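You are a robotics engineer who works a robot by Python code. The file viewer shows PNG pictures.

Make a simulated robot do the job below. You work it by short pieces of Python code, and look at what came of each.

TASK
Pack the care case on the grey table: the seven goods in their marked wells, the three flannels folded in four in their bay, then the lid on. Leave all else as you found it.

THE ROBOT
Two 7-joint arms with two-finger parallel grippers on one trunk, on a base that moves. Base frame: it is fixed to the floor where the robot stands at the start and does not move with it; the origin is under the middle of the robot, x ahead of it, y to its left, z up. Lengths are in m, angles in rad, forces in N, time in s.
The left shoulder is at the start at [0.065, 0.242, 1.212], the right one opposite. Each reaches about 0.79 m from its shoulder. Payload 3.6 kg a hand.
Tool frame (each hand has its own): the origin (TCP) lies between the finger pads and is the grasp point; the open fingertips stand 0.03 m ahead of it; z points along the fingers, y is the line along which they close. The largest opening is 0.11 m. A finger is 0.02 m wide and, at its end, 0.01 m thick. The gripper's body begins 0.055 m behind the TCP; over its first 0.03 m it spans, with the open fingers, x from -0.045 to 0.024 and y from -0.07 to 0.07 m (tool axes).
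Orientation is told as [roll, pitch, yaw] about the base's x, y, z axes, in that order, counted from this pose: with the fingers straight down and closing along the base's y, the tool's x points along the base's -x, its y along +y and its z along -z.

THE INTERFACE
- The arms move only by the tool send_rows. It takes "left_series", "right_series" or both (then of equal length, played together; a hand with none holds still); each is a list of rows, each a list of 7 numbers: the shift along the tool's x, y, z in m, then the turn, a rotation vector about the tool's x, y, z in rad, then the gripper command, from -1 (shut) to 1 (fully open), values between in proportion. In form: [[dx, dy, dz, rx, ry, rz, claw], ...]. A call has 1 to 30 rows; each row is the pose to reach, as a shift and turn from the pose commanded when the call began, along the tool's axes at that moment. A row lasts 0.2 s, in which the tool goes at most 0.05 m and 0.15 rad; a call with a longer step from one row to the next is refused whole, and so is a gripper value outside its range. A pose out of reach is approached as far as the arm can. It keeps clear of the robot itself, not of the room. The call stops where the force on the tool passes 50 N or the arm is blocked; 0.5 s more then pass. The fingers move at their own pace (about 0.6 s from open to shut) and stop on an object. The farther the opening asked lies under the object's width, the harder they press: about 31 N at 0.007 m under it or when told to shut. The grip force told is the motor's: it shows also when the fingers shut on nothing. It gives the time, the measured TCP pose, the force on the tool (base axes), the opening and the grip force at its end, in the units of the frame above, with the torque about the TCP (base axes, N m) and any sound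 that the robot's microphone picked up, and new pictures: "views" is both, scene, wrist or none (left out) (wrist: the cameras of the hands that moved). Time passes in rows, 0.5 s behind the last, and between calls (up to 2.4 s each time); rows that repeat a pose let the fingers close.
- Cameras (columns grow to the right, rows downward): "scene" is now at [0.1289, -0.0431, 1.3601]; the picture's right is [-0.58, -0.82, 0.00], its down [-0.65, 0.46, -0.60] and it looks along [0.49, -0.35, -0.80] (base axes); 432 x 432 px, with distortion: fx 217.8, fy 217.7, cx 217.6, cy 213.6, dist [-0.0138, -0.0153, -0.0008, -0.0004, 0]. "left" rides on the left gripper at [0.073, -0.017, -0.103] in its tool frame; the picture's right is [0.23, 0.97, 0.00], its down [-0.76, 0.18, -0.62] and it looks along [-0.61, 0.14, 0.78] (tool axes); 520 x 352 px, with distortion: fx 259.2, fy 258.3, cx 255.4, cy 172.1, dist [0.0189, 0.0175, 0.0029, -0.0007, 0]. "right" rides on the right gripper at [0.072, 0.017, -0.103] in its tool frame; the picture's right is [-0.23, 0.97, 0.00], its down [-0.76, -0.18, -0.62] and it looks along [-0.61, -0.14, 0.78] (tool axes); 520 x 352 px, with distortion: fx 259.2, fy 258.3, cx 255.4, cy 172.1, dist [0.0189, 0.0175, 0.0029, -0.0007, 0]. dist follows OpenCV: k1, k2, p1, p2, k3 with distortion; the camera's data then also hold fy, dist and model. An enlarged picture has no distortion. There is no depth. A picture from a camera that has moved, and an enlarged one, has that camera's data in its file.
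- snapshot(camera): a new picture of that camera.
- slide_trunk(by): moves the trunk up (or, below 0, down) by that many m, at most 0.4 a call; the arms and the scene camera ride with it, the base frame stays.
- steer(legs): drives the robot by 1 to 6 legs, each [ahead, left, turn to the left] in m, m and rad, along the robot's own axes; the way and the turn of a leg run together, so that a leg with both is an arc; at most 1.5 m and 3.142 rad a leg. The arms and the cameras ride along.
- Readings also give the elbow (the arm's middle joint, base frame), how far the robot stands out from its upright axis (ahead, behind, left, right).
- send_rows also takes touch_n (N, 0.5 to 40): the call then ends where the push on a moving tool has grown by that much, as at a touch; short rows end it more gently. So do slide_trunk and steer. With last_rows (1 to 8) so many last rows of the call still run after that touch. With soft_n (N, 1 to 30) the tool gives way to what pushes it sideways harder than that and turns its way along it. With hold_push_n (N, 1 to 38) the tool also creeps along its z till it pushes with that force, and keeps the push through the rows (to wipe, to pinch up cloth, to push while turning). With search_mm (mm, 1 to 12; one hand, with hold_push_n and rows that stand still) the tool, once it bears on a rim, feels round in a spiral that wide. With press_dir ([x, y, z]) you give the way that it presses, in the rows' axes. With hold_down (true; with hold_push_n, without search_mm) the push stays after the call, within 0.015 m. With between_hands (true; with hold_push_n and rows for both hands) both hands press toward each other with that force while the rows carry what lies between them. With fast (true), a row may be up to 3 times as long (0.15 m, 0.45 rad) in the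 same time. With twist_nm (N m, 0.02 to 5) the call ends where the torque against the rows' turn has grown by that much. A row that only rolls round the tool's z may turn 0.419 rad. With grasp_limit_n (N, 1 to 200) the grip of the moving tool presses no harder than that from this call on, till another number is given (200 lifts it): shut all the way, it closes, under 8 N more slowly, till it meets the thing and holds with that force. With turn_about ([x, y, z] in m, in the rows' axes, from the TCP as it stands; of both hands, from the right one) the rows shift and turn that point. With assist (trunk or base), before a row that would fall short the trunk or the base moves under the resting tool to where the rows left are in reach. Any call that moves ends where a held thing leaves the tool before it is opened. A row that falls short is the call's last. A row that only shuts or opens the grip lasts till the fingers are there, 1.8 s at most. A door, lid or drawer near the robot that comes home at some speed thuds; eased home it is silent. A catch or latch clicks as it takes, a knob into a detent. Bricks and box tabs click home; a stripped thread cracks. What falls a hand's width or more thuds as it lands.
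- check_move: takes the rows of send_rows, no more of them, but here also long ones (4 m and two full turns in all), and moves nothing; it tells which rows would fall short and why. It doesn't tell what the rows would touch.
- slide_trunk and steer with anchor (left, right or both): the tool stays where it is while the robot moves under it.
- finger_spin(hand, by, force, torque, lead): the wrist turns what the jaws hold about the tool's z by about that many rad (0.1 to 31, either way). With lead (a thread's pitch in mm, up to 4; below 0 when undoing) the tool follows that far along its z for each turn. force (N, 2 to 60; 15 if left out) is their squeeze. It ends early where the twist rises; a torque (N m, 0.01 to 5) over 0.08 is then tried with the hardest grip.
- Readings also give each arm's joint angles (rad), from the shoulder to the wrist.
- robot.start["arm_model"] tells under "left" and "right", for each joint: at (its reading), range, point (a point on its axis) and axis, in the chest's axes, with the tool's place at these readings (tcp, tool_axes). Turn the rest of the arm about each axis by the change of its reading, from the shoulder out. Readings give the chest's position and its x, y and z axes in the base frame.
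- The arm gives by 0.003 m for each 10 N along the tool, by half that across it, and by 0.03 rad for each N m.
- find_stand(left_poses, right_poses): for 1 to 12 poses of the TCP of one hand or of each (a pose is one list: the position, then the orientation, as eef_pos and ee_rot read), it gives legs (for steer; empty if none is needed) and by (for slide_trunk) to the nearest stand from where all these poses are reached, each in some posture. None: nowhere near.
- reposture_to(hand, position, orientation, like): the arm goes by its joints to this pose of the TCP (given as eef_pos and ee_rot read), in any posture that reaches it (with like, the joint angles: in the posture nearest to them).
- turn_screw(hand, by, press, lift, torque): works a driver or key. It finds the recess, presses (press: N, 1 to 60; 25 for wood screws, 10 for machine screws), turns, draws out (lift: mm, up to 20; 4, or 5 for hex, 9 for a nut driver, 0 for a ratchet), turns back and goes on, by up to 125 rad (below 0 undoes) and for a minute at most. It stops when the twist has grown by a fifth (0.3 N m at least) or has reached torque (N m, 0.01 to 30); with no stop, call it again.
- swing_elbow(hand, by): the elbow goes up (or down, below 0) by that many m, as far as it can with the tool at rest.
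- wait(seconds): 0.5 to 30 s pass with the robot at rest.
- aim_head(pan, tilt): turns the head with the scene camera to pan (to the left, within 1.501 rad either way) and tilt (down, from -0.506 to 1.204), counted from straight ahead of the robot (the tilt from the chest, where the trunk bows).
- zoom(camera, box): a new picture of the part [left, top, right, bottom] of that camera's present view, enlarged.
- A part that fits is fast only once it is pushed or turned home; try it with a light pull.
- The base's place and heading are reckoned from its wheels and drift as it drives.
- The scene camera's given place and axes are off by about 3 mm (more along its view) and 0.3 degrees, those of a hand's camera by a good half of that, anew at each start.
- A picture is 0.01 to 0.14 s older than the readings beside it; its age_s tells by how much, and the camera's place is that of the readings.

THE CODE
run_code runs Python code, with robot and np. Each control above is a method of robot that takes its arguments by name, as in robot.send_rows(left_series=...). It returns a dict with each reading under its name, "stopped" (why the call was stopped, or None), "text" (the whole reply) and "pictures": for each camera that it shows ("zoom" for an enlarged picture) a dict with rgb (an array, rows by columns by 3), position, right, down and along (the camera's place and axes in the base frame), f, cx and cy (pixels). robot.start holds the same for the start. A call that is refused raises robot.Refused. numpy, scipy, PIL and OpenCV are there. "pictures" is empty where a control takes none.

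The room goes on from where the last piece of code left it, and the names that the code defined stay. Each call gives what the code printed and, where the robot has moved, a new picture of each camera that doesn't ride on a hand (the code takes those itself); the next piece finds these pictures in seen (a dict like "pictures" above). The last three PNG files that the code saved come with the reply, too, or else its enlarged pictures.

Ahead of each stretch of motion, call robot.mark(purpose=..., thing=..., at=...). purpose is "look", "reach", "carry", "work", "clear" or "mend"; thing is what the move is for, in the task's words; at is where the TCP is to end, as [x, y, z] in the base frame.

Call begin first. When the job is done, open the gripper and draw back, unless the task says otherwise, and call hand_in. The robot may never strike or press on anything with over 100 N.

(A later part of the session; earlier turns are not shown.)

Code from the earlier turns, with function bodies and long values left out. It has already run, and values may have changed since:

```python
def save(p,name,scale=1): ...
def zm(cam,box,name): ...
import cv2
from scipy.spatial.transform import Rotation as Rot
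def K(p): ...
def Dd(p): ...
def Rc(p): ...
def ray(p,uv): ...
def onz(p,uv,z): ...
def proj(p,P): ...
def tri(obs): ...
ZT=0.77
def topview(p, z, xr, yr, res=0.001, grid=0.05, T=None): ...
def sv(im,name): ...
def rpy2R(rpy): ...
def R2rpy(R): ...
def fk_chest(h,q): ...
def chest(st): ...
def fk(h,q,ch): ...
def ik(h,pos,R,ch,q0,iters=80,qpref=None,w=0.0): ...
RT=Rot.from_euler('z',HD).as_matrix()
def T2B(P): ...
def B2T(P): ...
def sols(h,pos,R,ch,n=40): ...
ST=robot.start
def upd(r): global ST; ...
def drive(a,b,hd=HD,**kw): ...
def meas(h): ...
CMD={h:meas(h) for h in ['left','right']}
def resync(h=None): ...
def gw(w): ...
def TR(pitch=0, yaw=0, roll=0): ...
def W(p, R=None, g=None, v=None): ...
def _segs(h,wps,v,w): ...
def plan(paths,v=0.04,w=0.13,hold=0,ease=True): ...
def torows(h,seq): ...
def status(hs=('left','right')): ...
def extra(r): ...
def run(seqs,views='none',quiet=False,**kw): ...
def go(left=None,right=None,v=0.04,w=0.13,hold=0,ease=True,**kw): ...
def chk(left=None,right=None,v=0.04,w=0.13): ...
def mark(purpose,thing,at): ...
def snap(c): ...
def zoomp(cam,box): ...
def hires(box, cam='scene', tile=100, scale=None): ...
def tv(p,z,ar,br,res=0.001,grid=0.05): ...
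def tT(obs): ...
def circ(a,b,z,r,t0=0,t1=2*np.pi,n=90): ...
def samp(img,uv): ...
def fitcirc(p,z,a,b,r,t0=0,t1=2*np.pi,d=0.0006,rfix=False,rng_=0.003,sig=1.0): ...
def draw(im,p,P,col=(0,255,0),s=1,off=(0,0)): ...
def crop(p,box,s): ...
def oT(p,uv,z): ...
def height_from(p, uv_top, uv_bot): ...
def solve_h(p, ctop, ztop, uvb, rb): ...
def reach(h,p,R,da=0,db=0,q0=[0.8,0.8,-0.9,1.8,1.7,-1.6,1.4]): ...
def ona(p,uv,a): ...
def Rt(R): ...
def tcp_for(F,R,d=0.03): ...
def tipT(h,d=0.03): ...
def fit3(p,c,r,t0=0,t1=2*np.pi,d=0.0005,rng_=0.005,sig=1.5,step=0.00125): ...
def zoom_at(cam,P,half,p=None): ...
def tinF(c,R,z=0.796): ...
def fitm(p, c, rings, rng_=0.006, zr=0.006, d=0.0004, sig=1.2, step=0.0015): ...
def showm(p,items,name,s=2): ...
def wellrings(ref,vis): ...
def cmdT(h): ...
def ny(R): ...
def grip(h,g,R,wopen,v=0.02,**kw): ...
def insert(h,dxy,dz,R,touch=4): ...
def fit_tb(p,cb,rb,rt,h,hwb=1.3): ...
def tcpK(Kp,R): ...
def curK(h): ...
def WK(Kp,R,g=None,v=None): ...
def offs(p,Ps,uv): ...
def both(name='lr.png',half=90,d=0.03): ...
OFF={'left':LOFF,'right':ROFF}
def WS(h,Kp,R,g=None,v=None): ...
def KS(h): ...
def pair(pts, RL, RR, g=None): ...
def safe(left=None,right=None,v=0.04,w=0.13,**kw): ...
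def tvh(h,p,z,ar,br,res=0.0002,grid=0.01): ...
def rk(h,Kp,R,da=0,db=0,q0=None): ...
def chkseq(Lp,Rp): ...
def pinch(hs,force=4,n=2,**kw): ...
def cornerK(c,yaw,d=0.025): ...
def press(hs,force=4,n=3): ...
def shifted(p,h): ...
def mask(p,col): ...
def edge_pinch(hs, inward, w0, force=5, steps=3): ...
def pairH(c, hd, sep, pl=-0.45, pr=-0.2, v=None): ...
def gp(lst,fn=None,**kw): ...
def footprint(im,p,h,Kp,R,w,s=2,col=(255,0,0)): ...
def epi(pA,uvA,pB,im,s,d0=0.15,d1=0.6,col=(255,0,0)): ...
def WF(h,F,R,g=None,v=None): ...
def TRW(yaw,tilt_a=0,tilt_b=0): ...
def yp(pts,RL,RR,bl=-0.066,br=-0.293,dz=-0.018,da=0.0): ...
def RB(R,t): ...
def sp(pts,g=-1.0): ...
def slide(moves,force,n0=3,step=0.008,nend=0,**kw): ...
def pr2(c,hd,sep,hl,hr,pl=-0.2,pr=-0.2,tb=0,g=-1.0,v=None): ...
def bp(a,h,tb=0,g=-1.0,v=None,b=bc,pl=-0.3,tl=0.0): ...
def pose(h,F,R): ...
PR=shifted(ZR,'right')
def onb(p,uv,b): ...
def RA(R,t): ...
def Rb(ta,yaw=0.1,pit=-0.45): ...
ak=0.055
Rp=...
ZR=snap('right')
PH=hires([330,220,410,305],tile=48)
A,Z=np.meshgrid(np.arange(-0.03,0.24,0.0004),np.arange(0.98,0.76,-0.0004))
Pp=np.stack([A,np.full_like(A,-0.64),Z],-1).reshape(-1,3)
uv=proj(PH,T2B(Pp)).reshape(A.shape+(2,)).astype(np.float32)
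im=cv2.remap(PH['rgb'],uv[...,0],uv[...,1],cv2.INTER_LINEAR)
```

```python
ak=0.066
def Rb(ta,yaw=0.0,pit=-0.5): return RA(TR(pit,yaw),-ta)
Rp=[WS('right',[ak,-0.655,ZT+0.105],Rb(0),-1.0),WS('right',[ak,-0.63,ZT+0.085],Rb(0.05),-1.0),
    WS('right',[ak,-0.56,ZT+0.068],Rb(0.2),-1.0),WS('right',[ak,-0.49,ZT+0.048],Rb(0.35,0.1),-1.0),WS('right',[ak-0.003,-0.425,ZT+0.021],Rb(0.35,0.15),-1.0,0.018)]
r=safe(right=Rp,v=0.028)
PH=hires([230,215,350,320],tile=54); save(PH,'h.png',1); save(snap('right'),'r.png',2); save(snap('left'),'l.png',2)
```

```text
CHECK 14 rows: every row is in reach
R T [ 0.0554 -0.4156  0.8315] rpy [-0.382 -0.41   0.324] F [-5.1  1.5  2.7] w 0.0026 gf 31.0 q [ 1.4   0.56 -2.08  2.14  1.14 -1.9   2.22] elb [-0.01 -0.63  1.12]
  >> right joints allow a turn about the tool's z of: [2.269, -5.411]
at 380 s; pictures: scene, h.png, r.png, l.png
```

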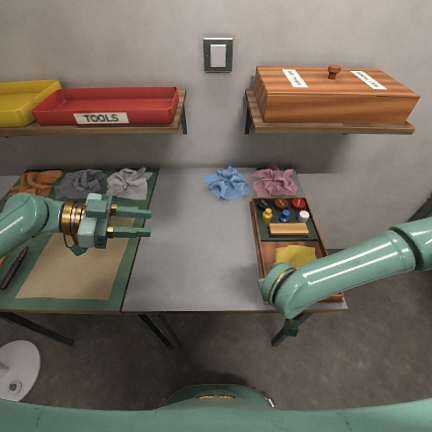

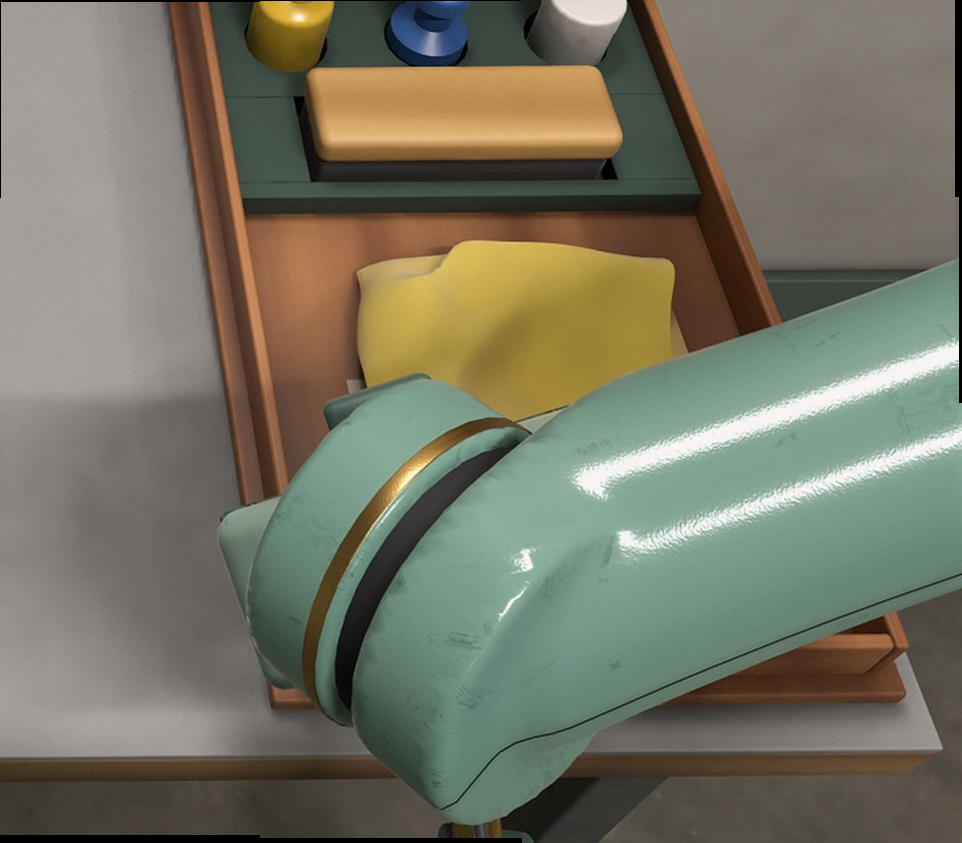

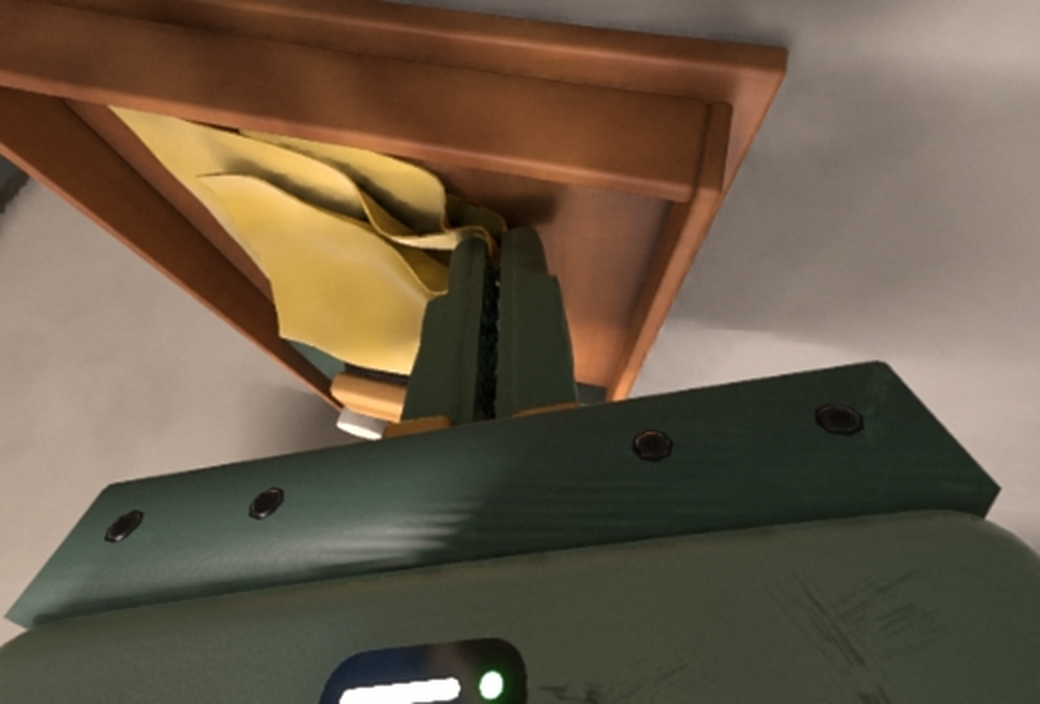

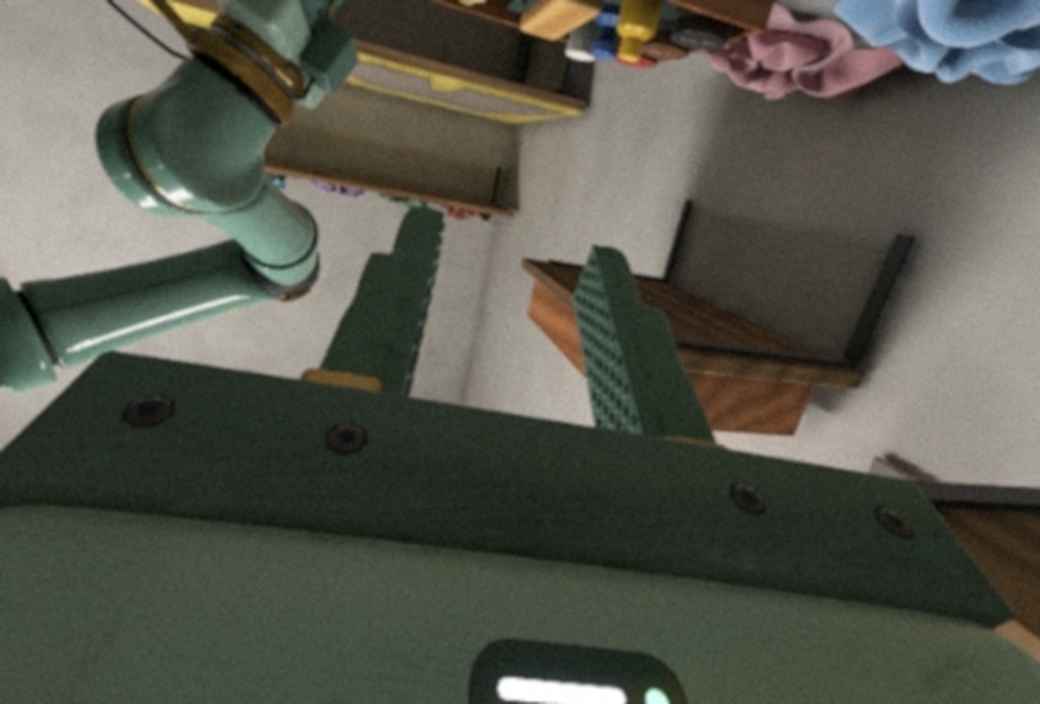

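```python
kr=KS('right'); RRc=CMD['right'][1]
mark('clear','yellow flannel',tcpK(np.array([0.10,-0.52,ZT+0.11])+OFF['right'],TR(-0.3,1.2)))
r=safe(right=[WS('right',kr+[0,0.003,0.006],RRc,gw(0.024),0.003),WS('right',kr+[-0.01,0.015,0.05],RRc,gw(0.025)),WS('right',[0.08,-0.48,ZT+0.10],TR(-0.35,0.7),gw(0.025)),WS('right',[0.10,-0.55,ZT+0.10],TR(-0.3,1.2),gw(0.025))],v=0.03,w=0.14)
PH=hires([230,215,350,320],tile=54); save(PH,'h.png',1); save(snap('right'),'r.png',2); sv(tv(PH,ZT+0.014,(0.0,0.24),(-0.6,-0.35),res=0.0003,grid=0.02),'t.png')
```

```text
CHECK 13 rows: every row is in reach
R T [ 0.0994 -0.5496  0.9124] rpy [ 0.004 -0.297  1.199] F [-2.   1.6  1.7] w 0.0243 gf 0.0 q [ 1.64  1.22 -1.89  1.96  1.86 -1.13 -0.18] elb [-0.13 -0.77  1.19]
  >> right joints allow a turn about the tool's z of: [3.316, -2.793]
at 383 s; pictures: scene, h.png, r.png, t.png
```

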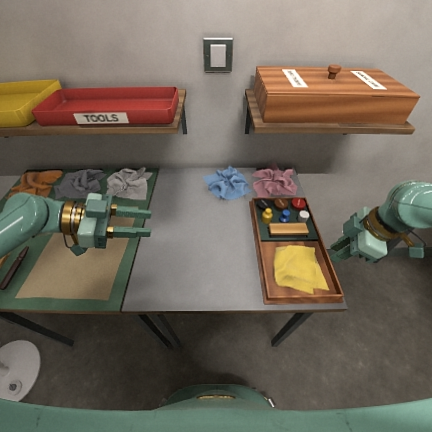

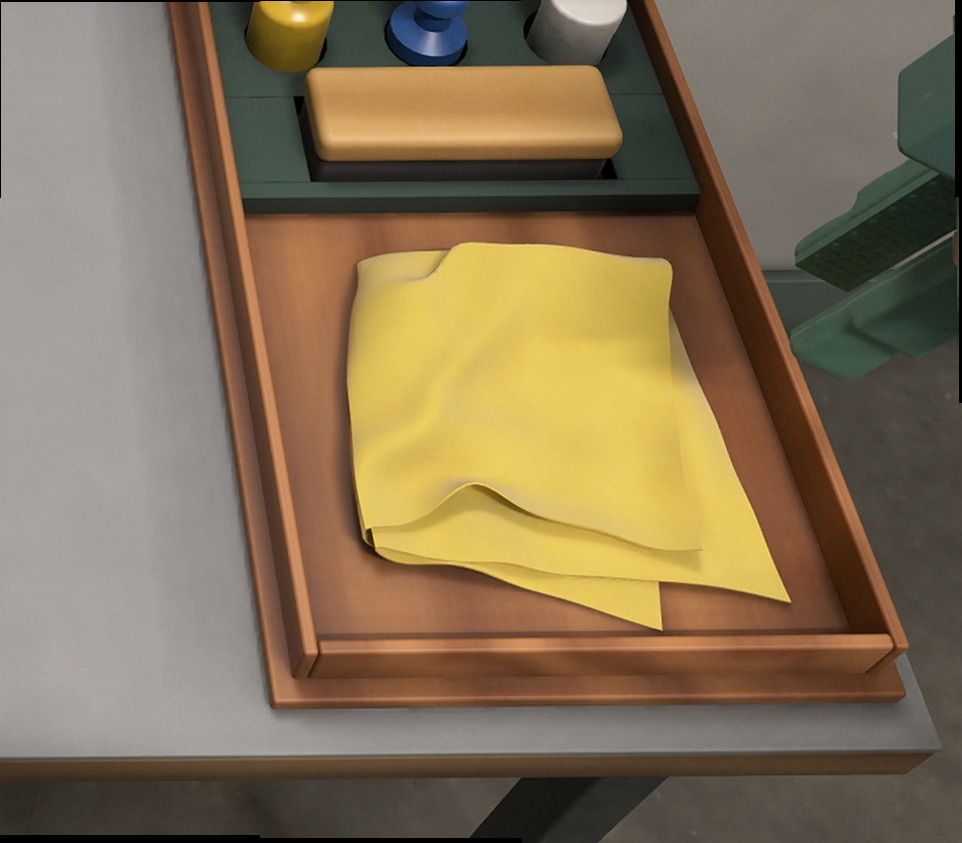

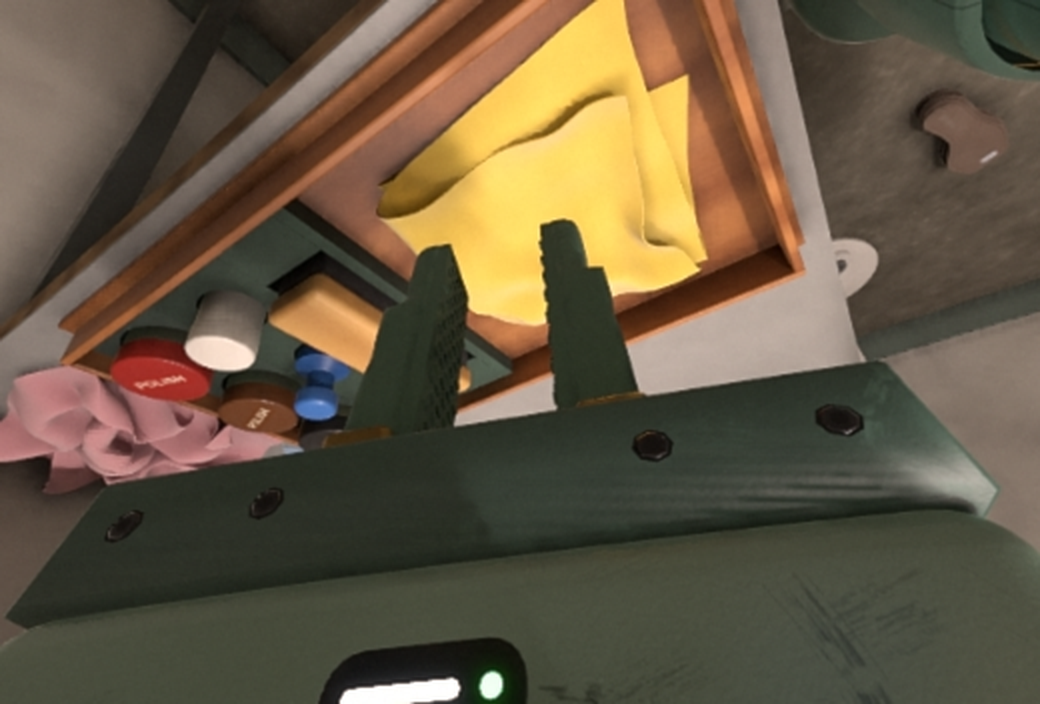

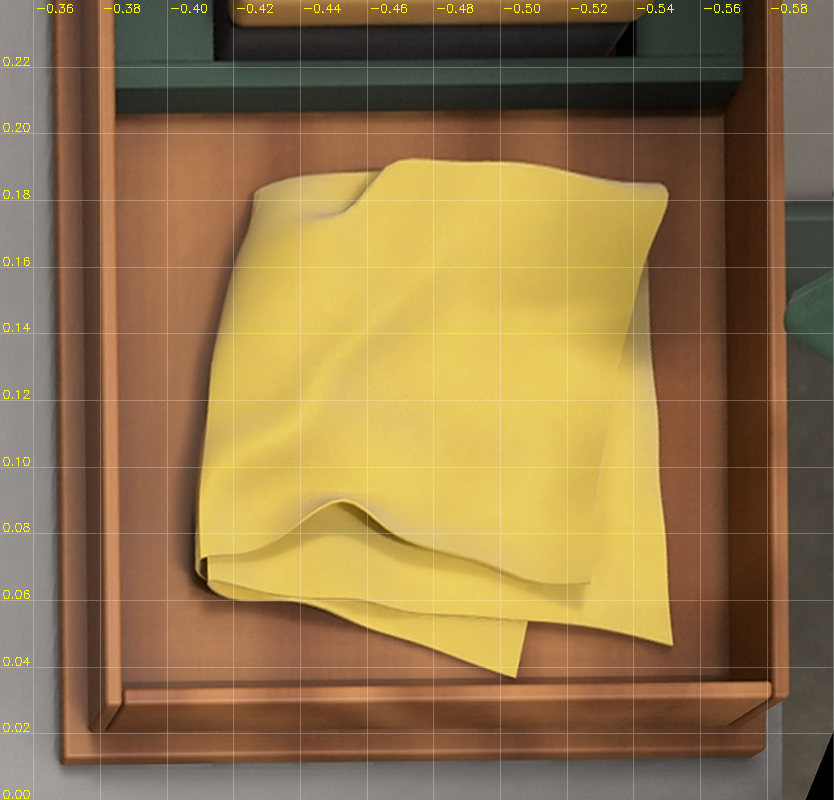

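```python
PB=hires([198,160,302,204],tile=36); print(PB['rgb'].shape); save(PB,'h.png',1.3)
sv(tv(PB,ZT+0.006,(0.36,0.64),(-0.62,-0.14),res=0.00035,grid=0.05),'t.png')
```

```text
(529, 1247, 3)
at 383 s; pictures: h.png, t.png
```

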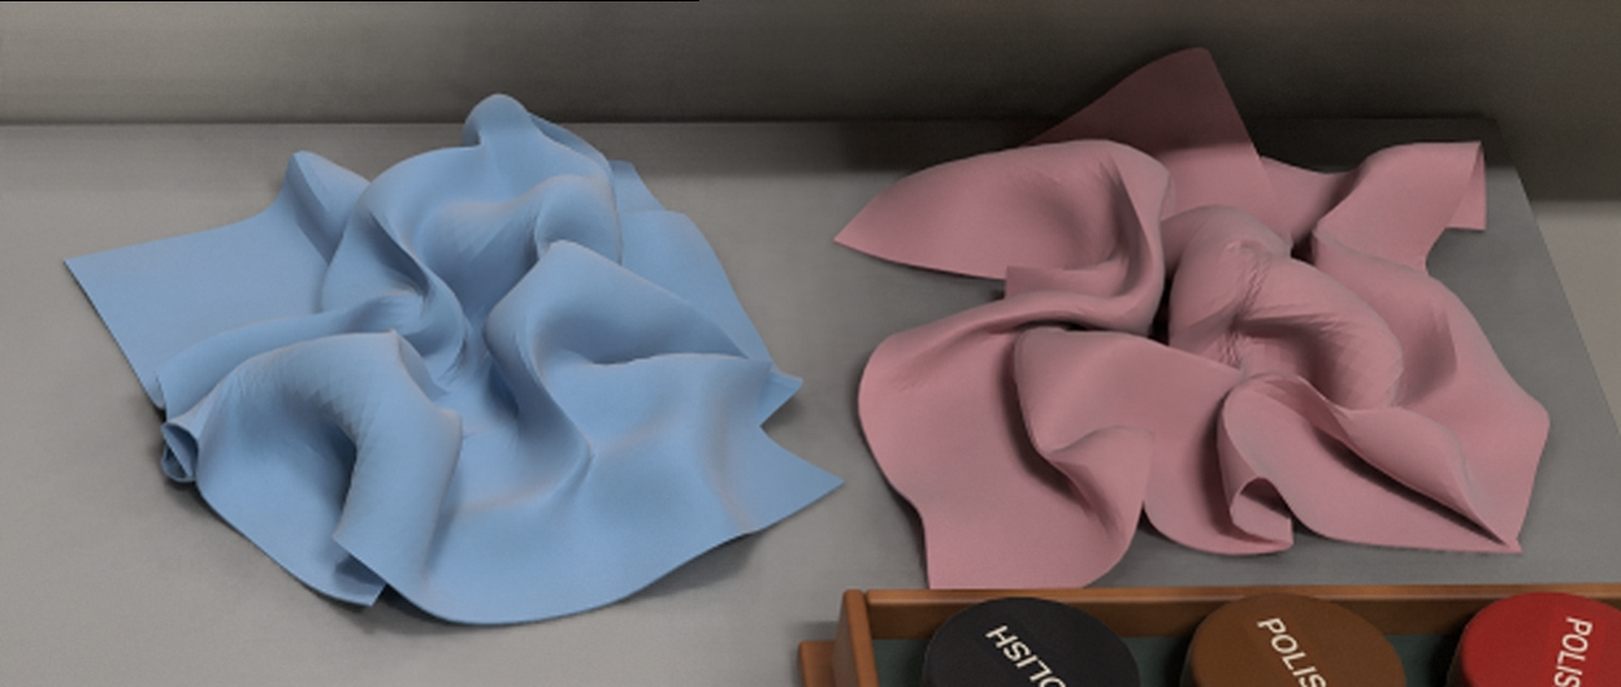

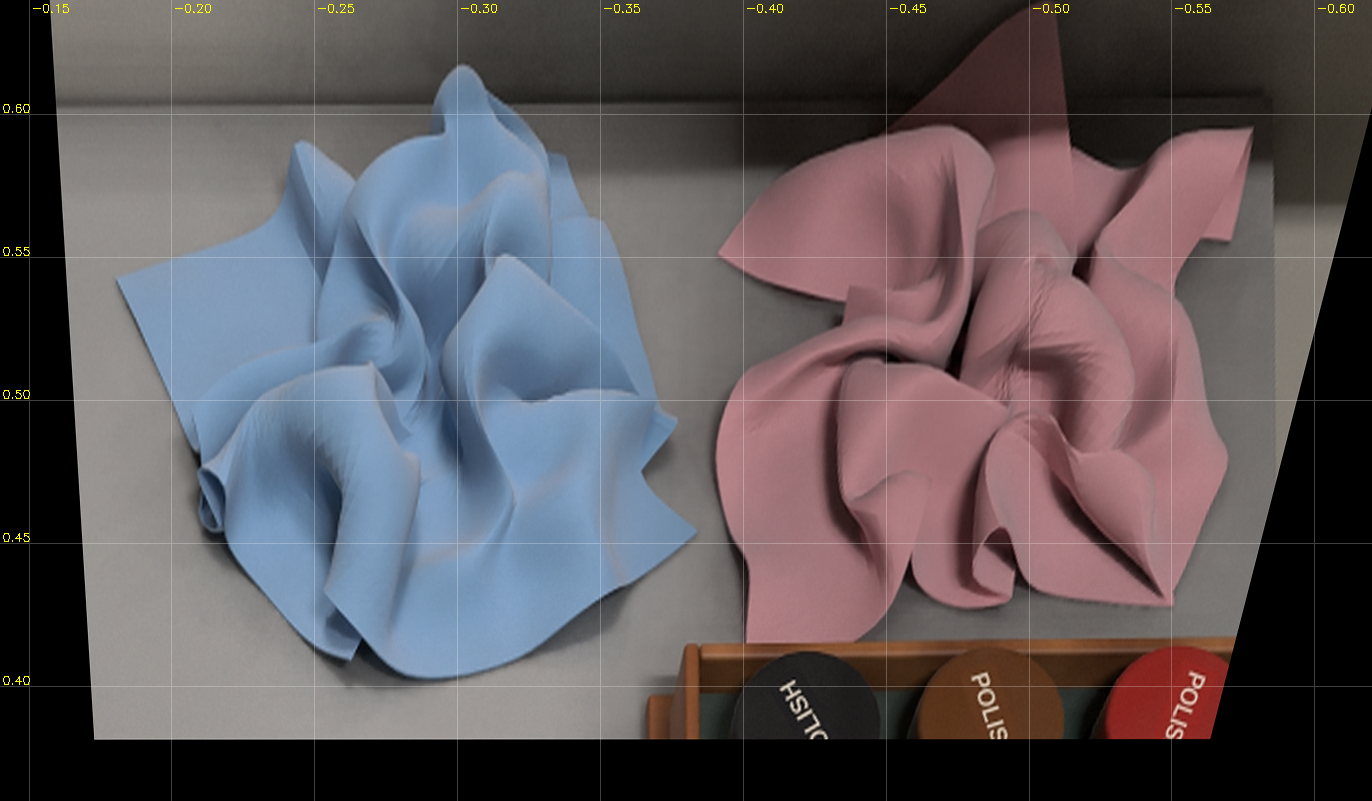

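```python
for pit,tb in ((-0.3,-0.3),(-0.3,-0.45),(-0.45,-0.45),(-0.2,-0.6)):
    R=RB(TR(pit,1.5),tb)
    rk('right',[0.44,-0.36,ZT+0.005],R,da=0.13,q0=[1.3,0.3,-1.6,1.0,1.8,-1.3,-0.4])
print(ST['stands out'],ST['robot x, y, heading'],ST['trunk travel left (down, up)'])
PL=shifted(snap('left'),'left'); save(zoomp('left',[380,0,520,60]),'l.png',2); ZR=zoomp('right',[0,170,170,260]); save(ZR,'r.png',2)
```

```text
right [ 0.429 -0.36   0.818] err 0.0000 [ 1.27  0.33 -1.54  0.96  1.61 -0.96 -0.65] elb [ 0.14 -0.56  1.09] wr [ 0.37 -0.42  0.99]
right [ 0.424 -0.36   0.816] err 0.0001 [ 1.23  0.41 -1.56  1.14  1.31 -0.82 -0.49] elb [ 0.13 -0.59  1.08] wr [ 0.34 -0.42  0.98]
right [ 0.424 -0.365  0.816] err 0.0000 [ 1.18  0.45 -1.47  1.11  1.5  -0.71 -0.8 ] elb [ 0.12 -0.6   1.07] wr [ 0.34 -0.45  0.97]
right [ 0.421 -0.357  0.814] err 0.0001 [ 1.17  0.41 -1.52  1.25  0.92 -0.88 -0.19] elb [ 0.12 -0.59  1.06] wr [ 0.31 -0.39  0.97]
[0.5, 0.32, 0.57, 0.6] [0.0305, -0.2226, 0.28] [-0.326, 0.437]
at 383 s; pictures: l.png, r.png
```

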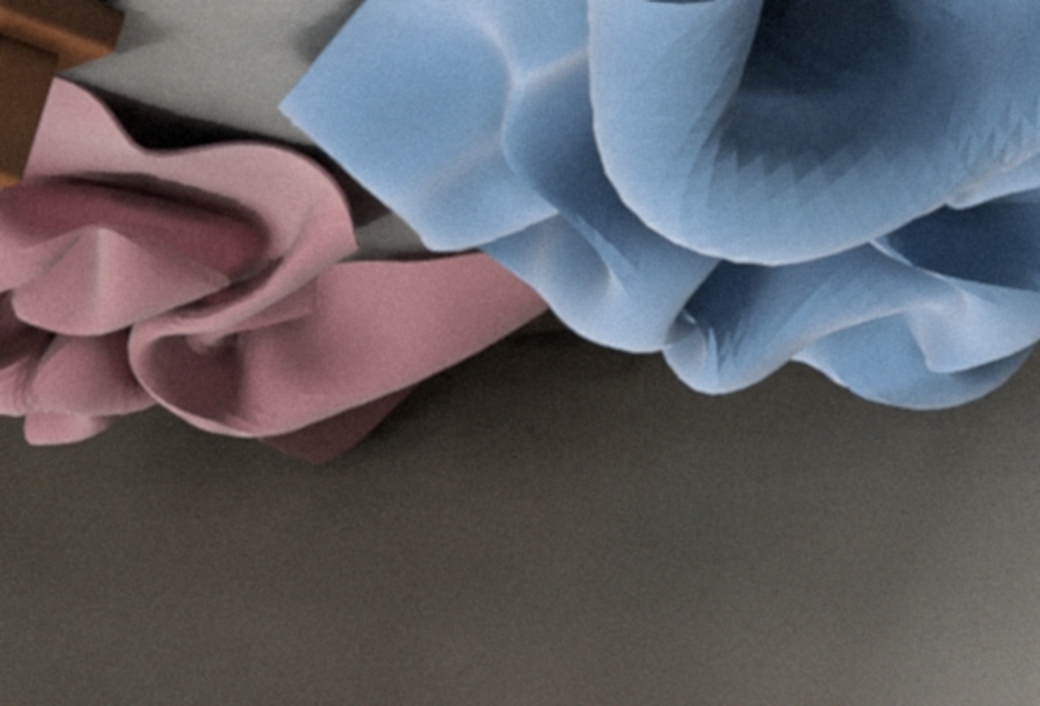

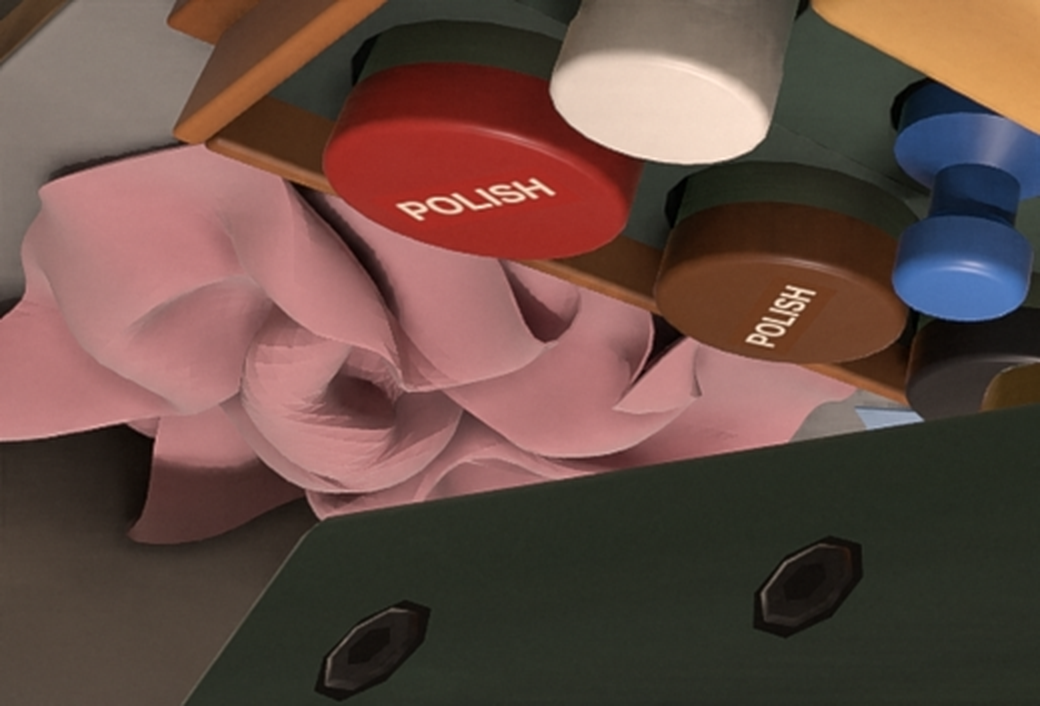

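```python
ZL=shifted(zoomp('left',[380,0,520,60]),'left')
print('blue R corner',tT([(PB,(843/1.3,483/1.3)),(ZL,(280/2,106/2))]))
print('pink NL',[onb(ZL,(60/2,78/2),b).round(3) for b in (-0.39,-0.40,-0.41)])
mark('reach','blue flannel',[0.43,-0.36,0.82])
r=upd(robot.steer(legs=[[0.13,0,0]])); extra(r); resync('left'); resync('right'); status()
print(B2T(np.array(list(ST['robot x, y, heading'][:2])+[0])),ST['robot x, y, heading'])
PB=hires([190,180,320,250],tile=44); print(PB['rgb'].shape); save(PB,'h.png',1.2)
sv(tv(PB,ZT+0.006,(0.34,0.64),(-0.62,-0.14),res=0.00035,grid=0.05),'t.png')
```

```text
blue R corner (array([ 0.4558, -0.3861,  0.768 ]), [0.0045, 0.0045])
pink NL [array([ 0.398, -0.39 ,  0.774]), array([ 0.405, -0.4  ,  0.77 ]), array([ 0.412, -0.41 ,  0.766])]
L T [ 0.2503 -0.0808  0.9915] rpy [ 0.007 -1.239 -1.405] F [-0.  -0.8 -0.1] w 0.041 gf 0.2 q [ 0.59  1.   -0.67  1.88  2.39 -0.98 -0.94] elb [-0.03  0.25  1.06]
R T [ 0.2274 -0.5525  0.9128] rpy [ 0.004 -0.297  1.192] F [-2.2  1.9  1.8] w 0.0243 gf 0.0 q [ 1.64  1.22 -1.89  1.96  1.86 -1.14 -0.18] elb [-0.01 -0.77  1.19]
[-0.199  -0.2485  0.    ] [0.1624, -0.1892, 0.273]
(689, 1275, 3)
at 385 s; pictures: scene, h.png, t.png
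```

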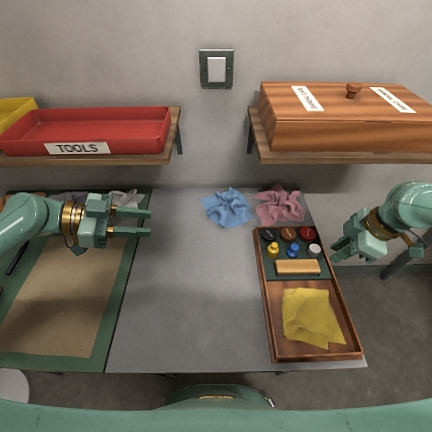

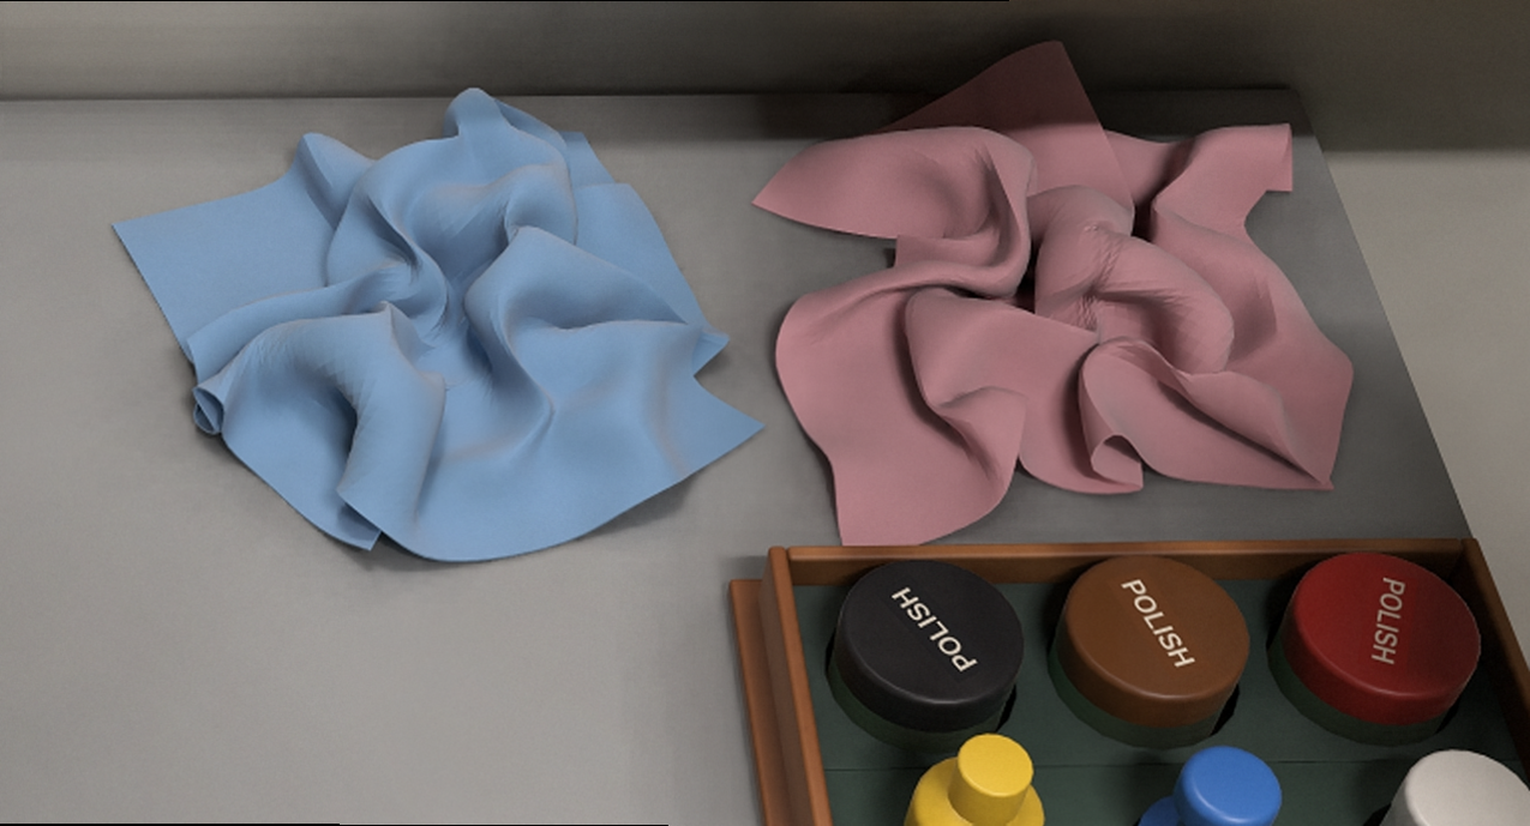

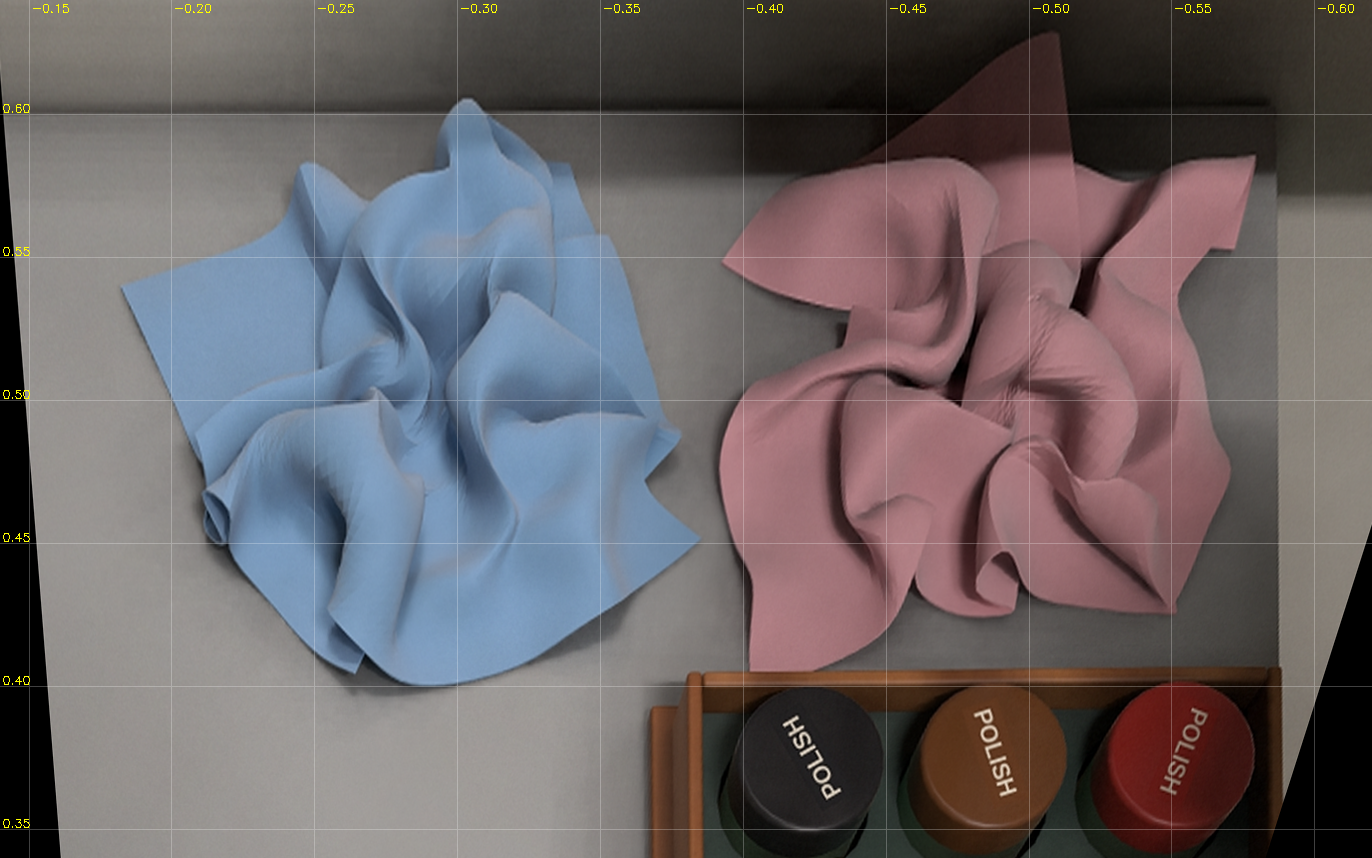

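```python
tip=np.array([0.456,-0.386])
for yaw,pit,tb in ((1.45,-0.35,0),(1.2,-0.45,0),(1.2,-0.45,-0.1),(1.05,-0.5,-0.05)):
    R=RB(TR(pit,yaw),tb); K=cornerK(tip,1.45,0.022)
    print(yaw,pit,tb,end=' ')
    chk(right=[WS('right',[0.33,-0.42,ZT+0.085],RB(R,-0.2),gw(0.036)),WS('right',K+[0,0,0.04],R,gw(0.036)),WS('right',K,R,gw(0.036))])
```

```text
1.45 -0.35 0 CHECK 10 rows: right hand would fall short: row 9, 10 (row 9: the arm is stretched; short by 0.021 m and 0.017 rad; the last pose is in reach with the trunk moved by -0.15 m; with assist the robot looks for a place from which the rows are in reach)
1.2 -0.45 0 CHECK 10 rows: right hand would fall short: row 10 (row 10: the arm is stretched; short by 0.007 m and 0.0 rad; the last pose is in reach with the trunk moved by -0.1 m; with assist the robot looks for a place from which the rows are in reach)
1.2 -0.45 -0.1 CHECK 10 rows: every row is in reach
1.05 -0.5 -0.05 CHECK 10 rows: every row is in reach
at 385 s; pictures: scene
```

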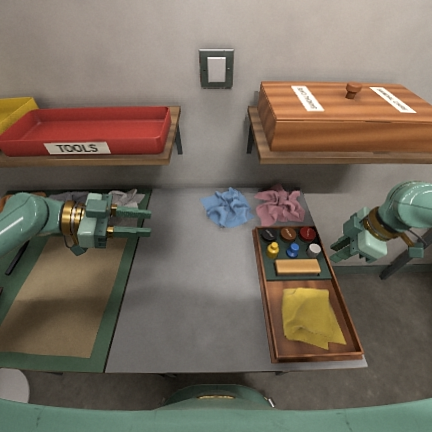

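```python
SHELF=[((0.34,0.62),(-0.765,-0.337),(1.078,1.094)),((0.34,0.62),(-0.148,0.8),(1.078,1.094))]
def boxd(P,bx): 
    lo=np.array([b[0] for b in bx]); hi=np.array([b[1] for b in bx]); return np.linalg.norm(np.maximum(0,np.maximum(lo-P,P-hi)),axis=-1)
def clear(h,wps,q=None):
    q=np.array(ST[h+'_joint angles']) if q is None else q; ch=chest(ST)
    for w in wps:
        q,e=ik(h,w['p'],w['R'],ch,q,qpref=q,w=0.1); pts=B2T(fk(h,q,ch)[2])
        L=np.vstack([np.linspace(pts[3],pts[5],25),np.linspace(pts[5],B2T(w['p']-0.06*w['R'][:,2]),8)])
        print(h,'err %.4f'%e,'elb',pts[3].round(2),'wr',pts[5].round(3),'axis-shelf %.3f'%min(boxd(L,b).min() for b in SHELF),q.round(2))
R=RB(TR(-0.45,1.2),-0.1); K=cornerK(tip,1.45,0.022); print(K)
Rp=[WS('right',[0.23,-0.43,ZT+0.10],RB(TR(-0.4,1.2),-0.2),gw(0.036)),WS('right',[0.28,-0.345,ZT+0.06],RB(R,-0.15),gw(0.036)),WS('right',[0.36,-0.33,ZT+0.033],RB(R,-0.1),gw(0.036)),WS('right',[0.43,-0.345,ZT+0.028],R,gw(0.036)),WS('right',K+[0,0,0.016],R,gw(0.036),0.015)]
clear('right',Rp)
```

```text
[ 0.4587 -0.3642  0.774 ]
right err 0.0001 elb [ 0.03 -0.75  1.16] wr [ 0.16  -0.502  1.08 ] axis-shelf 0.169 [ 1.46  1.06 -1.78  2.2   1.27 -0.98  0.32]
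right err 0.0000 elb [ 0.09 -0.68  1.12] wr [ 0.197 -0.427  1.031] axis-shelf 0.149 [ 1.33  0.75 -1.73  1.95  1.07 -0.93  0.44]
right err 0.0001 elb [ 0.12 -0.63  1.11] wr [ 0.287 -0.412  1.008] axis-shelf 0.088 [ 1.32  0.55 -1.68  1.51  1.36 -0.83  0.06]
right err 0.0000 elb [ 0.14 -0.57  1.09] wr [ 0.377 -0.427  1.009] axis-shelf 0.053 [ 1.28  0.35 -1.49  0.98  1.78 -1.   -0.42]
right err 0.0001 elb [ 0.15 -0.54  1.09] wr [ 0.405 -0.446  1.001] axis-shelf 0.052 [ 1.27  0.25 -1.4   0.69  1.88 -1.05 -0.65]
at 385 s; pictures: none, as the robot has not moved
```

```python
mark('reach','blue flannel: right corner',tcpK(K+OFF['right'],R))
r=safe(right=Rp[:3],v=0.035)
save(snap('right'),'r.png',2)
```

```text
CHECK 10 rows: every row is in reach
R T [ 0.3507 -0.3345  0.8458] rpy [-0.214 -0.518  1.296] F [-1.5  1.2  1.6] w 0.0365 gf 0.0 q [ 1.41  0.54 -1.81  1.51  1.37 -0.74  0.09] elb [ 0.13 -0.63  1.12]
  >> right joints allow a turn about the tool's z of: [2.967, -3.491]
at 388 s; pictures: scene, r.png
```

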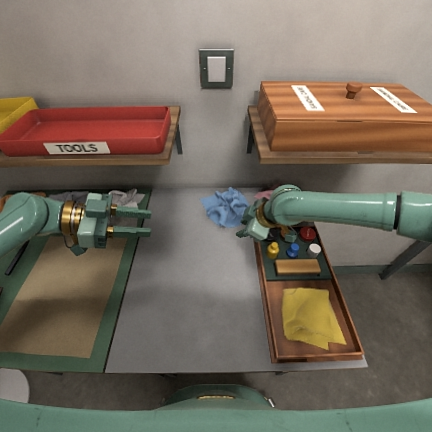

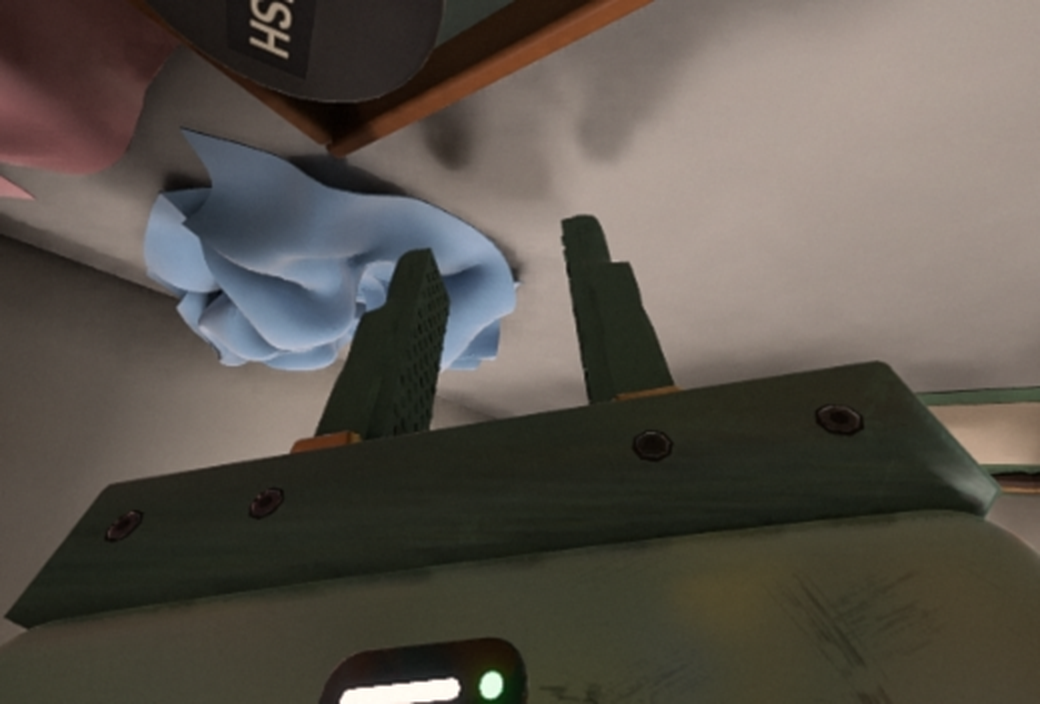

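```python
PR=shifted(snap('right'),'right'); print(tT([(PB,(765/1.2,427/1.2)),(PR,(181/2,128/2))]))
K=np.array([0.452,-0.369,ZT+0.004])
r=safe(right=[WS('right',[0.425,-0.345,ZT+0.027],R,gw(0.032)),WS('right',K+[0,0,0.018],R,gw(0.032),0.015)],v=0.025)
PR=snap('right'); save(PR,'r.png',2); sv(tvh('right',PR,ZT+0.002,(0.40,0.52),(-0.42,-0.30),res=0.0002,grid=0.01),'t.png'); print(KS('right'))
```

```text
Traceback (most recent call last):
  File "code175", line 1, in <module>
    PR=shifted(snap('right'),'right'); print(tT([(PB,(765/1.2,427/1.2)),(PR,(181/2,128/2))]))
                                             ~~^^^^^^^^^^^^^^^^^^^^^^^^^^^^^^^^^^^^^^^^^^^^^
  File "code16", line 3, in tT
    X,e=tri(obs); return B2T(X),e
        ~~~^^^^^
  File "code4", line 32, in tri
    d=ray(p,uv)[0]; o=np.array(p['position']); M=np.eye(3)-np.outer(d,d)
      ~~~^^^^^^
  File "code4", line 11, in ray
    n=cv2.undistortPoints(uv,K(p),Dd(p)).reshape(-1,2)
                             ~^^^
TypeError: 'numpy.ndarray' object is not callable
at 388 s; pictures: none, as the robot has not moved
```

```python
def K(p): return np.array([[p['f'],0,p['cx']],[0,p.get('fy',p['f']),p['cy']],[0,0,1.0]])
PR=shifted(snap('right'),'right'); print(tT([(PB,(765/1.2,427/1.2)),(PR,(181/2,128/2))]))
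Kc=np.array([0.452,-0.369,ZT+0.004])
r=safe(right=[WS('right',[0.425,-0.345,ZT+0.027],R,gw(0.032)),WS('right',Kc+[0,0,0.018],R,gw(0.032),0.015)],v=0.025)
PR=snap('right'); save(PR,'r.png',2); sv(tvh('right',PR,ZT+0.002,(0.40,0.52),(-0.42,-0.30),res=0.0002,grid=0.01),'t.png'); print(KS('right'))
```

```text
(array([ 0.4497, -0.3835,  0.7727]), [0.0038, 0.0038])
CHECK 7 rows: every row is in reach
R T [ 0.4459 -0.3744  0.8352] rpy [-0.107 -0.489  1.249] F [-1.2  1.4  1.7] w 0.0333 gf 0.0 q [ 1.34  0.31 -1.61  0.79  2.01 -0.95 -0.64] elb [ 0.15 -0.56  1.1 ]
  >> right joints allow a turn about the tool's z of: [4.014, -2.443]
[ 0.4525 -0.3695  0.7912]
at 389 s; pictures: scene, r.png, t.png
```

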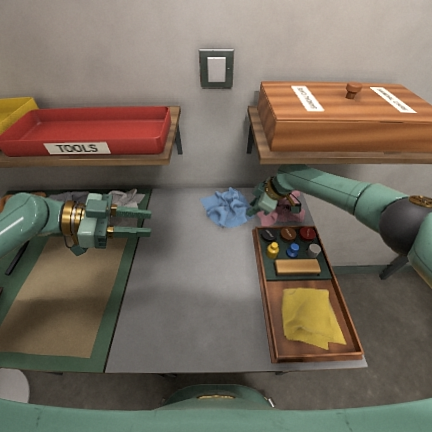

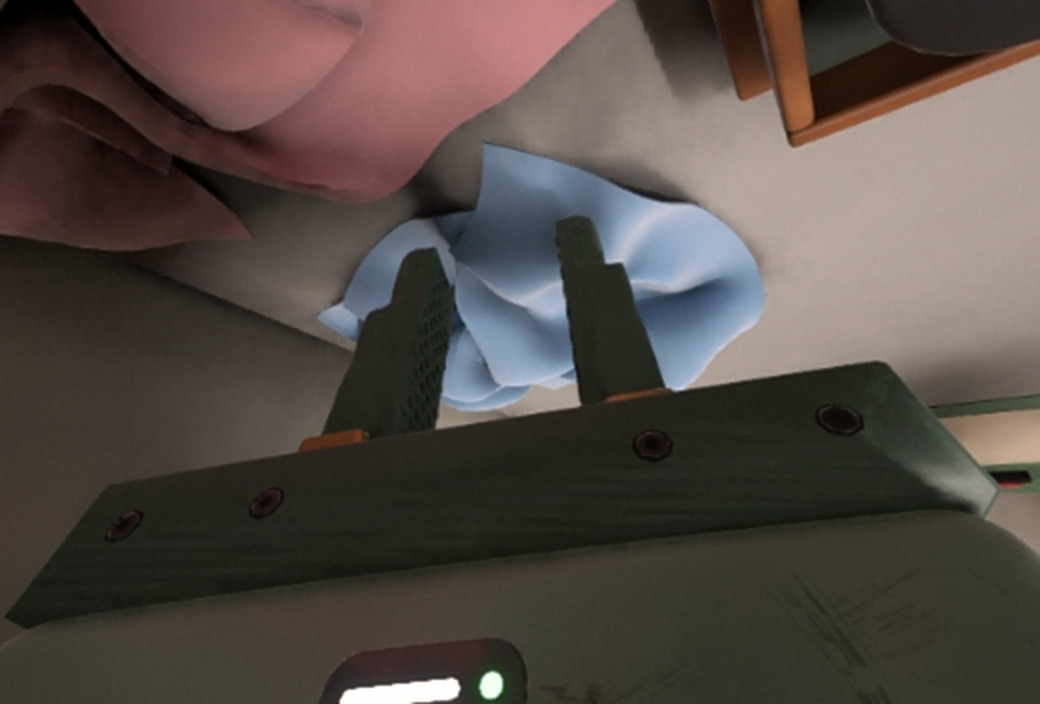

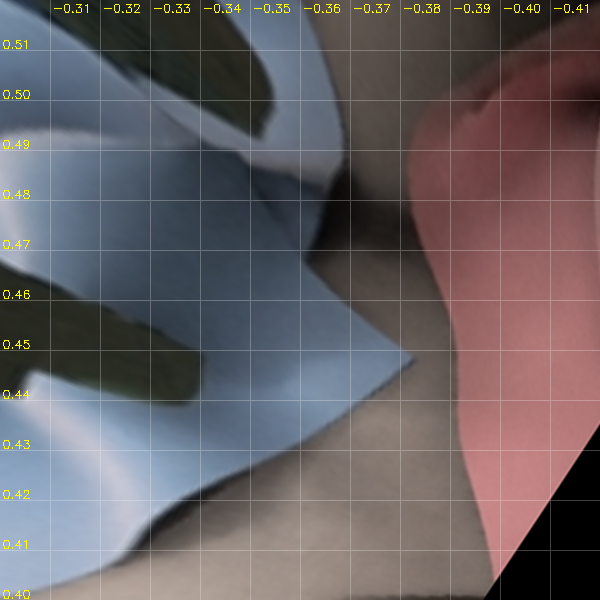

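```python
Kc=np.array([0.447,-0.360,ZT+0.004]); R=RB(TR(-0.45,1.28),-0.04)
r=safe(right=[WS('right',Kc,R,gw(0.03),0.008)])
save(zoomp('right',[170,50,350,180]),'z0.png',2)
mark('work','blue flannel: pinch its corner',tcpK(Kc+OFF['right'],R))
r=pinch(['right'],8,n=4)
save(zoomp('right',[170,50,350,180]),'z.png',2)
```

```text
CHECK 4 rows: every row is in reach
R T [ 0.4423 -0.3647  0.818 ] rpy [-0.044 -0.466  1.298] F [-1.4  1.6  1.9] w 0.0304 gf 0.0 q [ 1.3   0.18 -1.53  0.53  2.11 -1.1  -0.82] elb [ 0.15 -0.52  1.09]
  >> right joints allow a turn about the tool's z of: [4.014, -2.094]
R T [ 0.4432 -0.3646  0.8145] rpy [-0.04  -0.461  1.295] F [-1.3  1.1  6.9] w 0.007 gf 17.5 q [ 1.29  0.14 -1.51  0.46  2.12 -1.11 -0.85] elb [ 0.15 -0.51  1.09]
  >> right joints allow a turn about the tool's z of: [4.014, -2.094]
right K [ 0.4475 -0.3597  0.0002]
at 393 s; pictures: scene, z0.png, z.png
```

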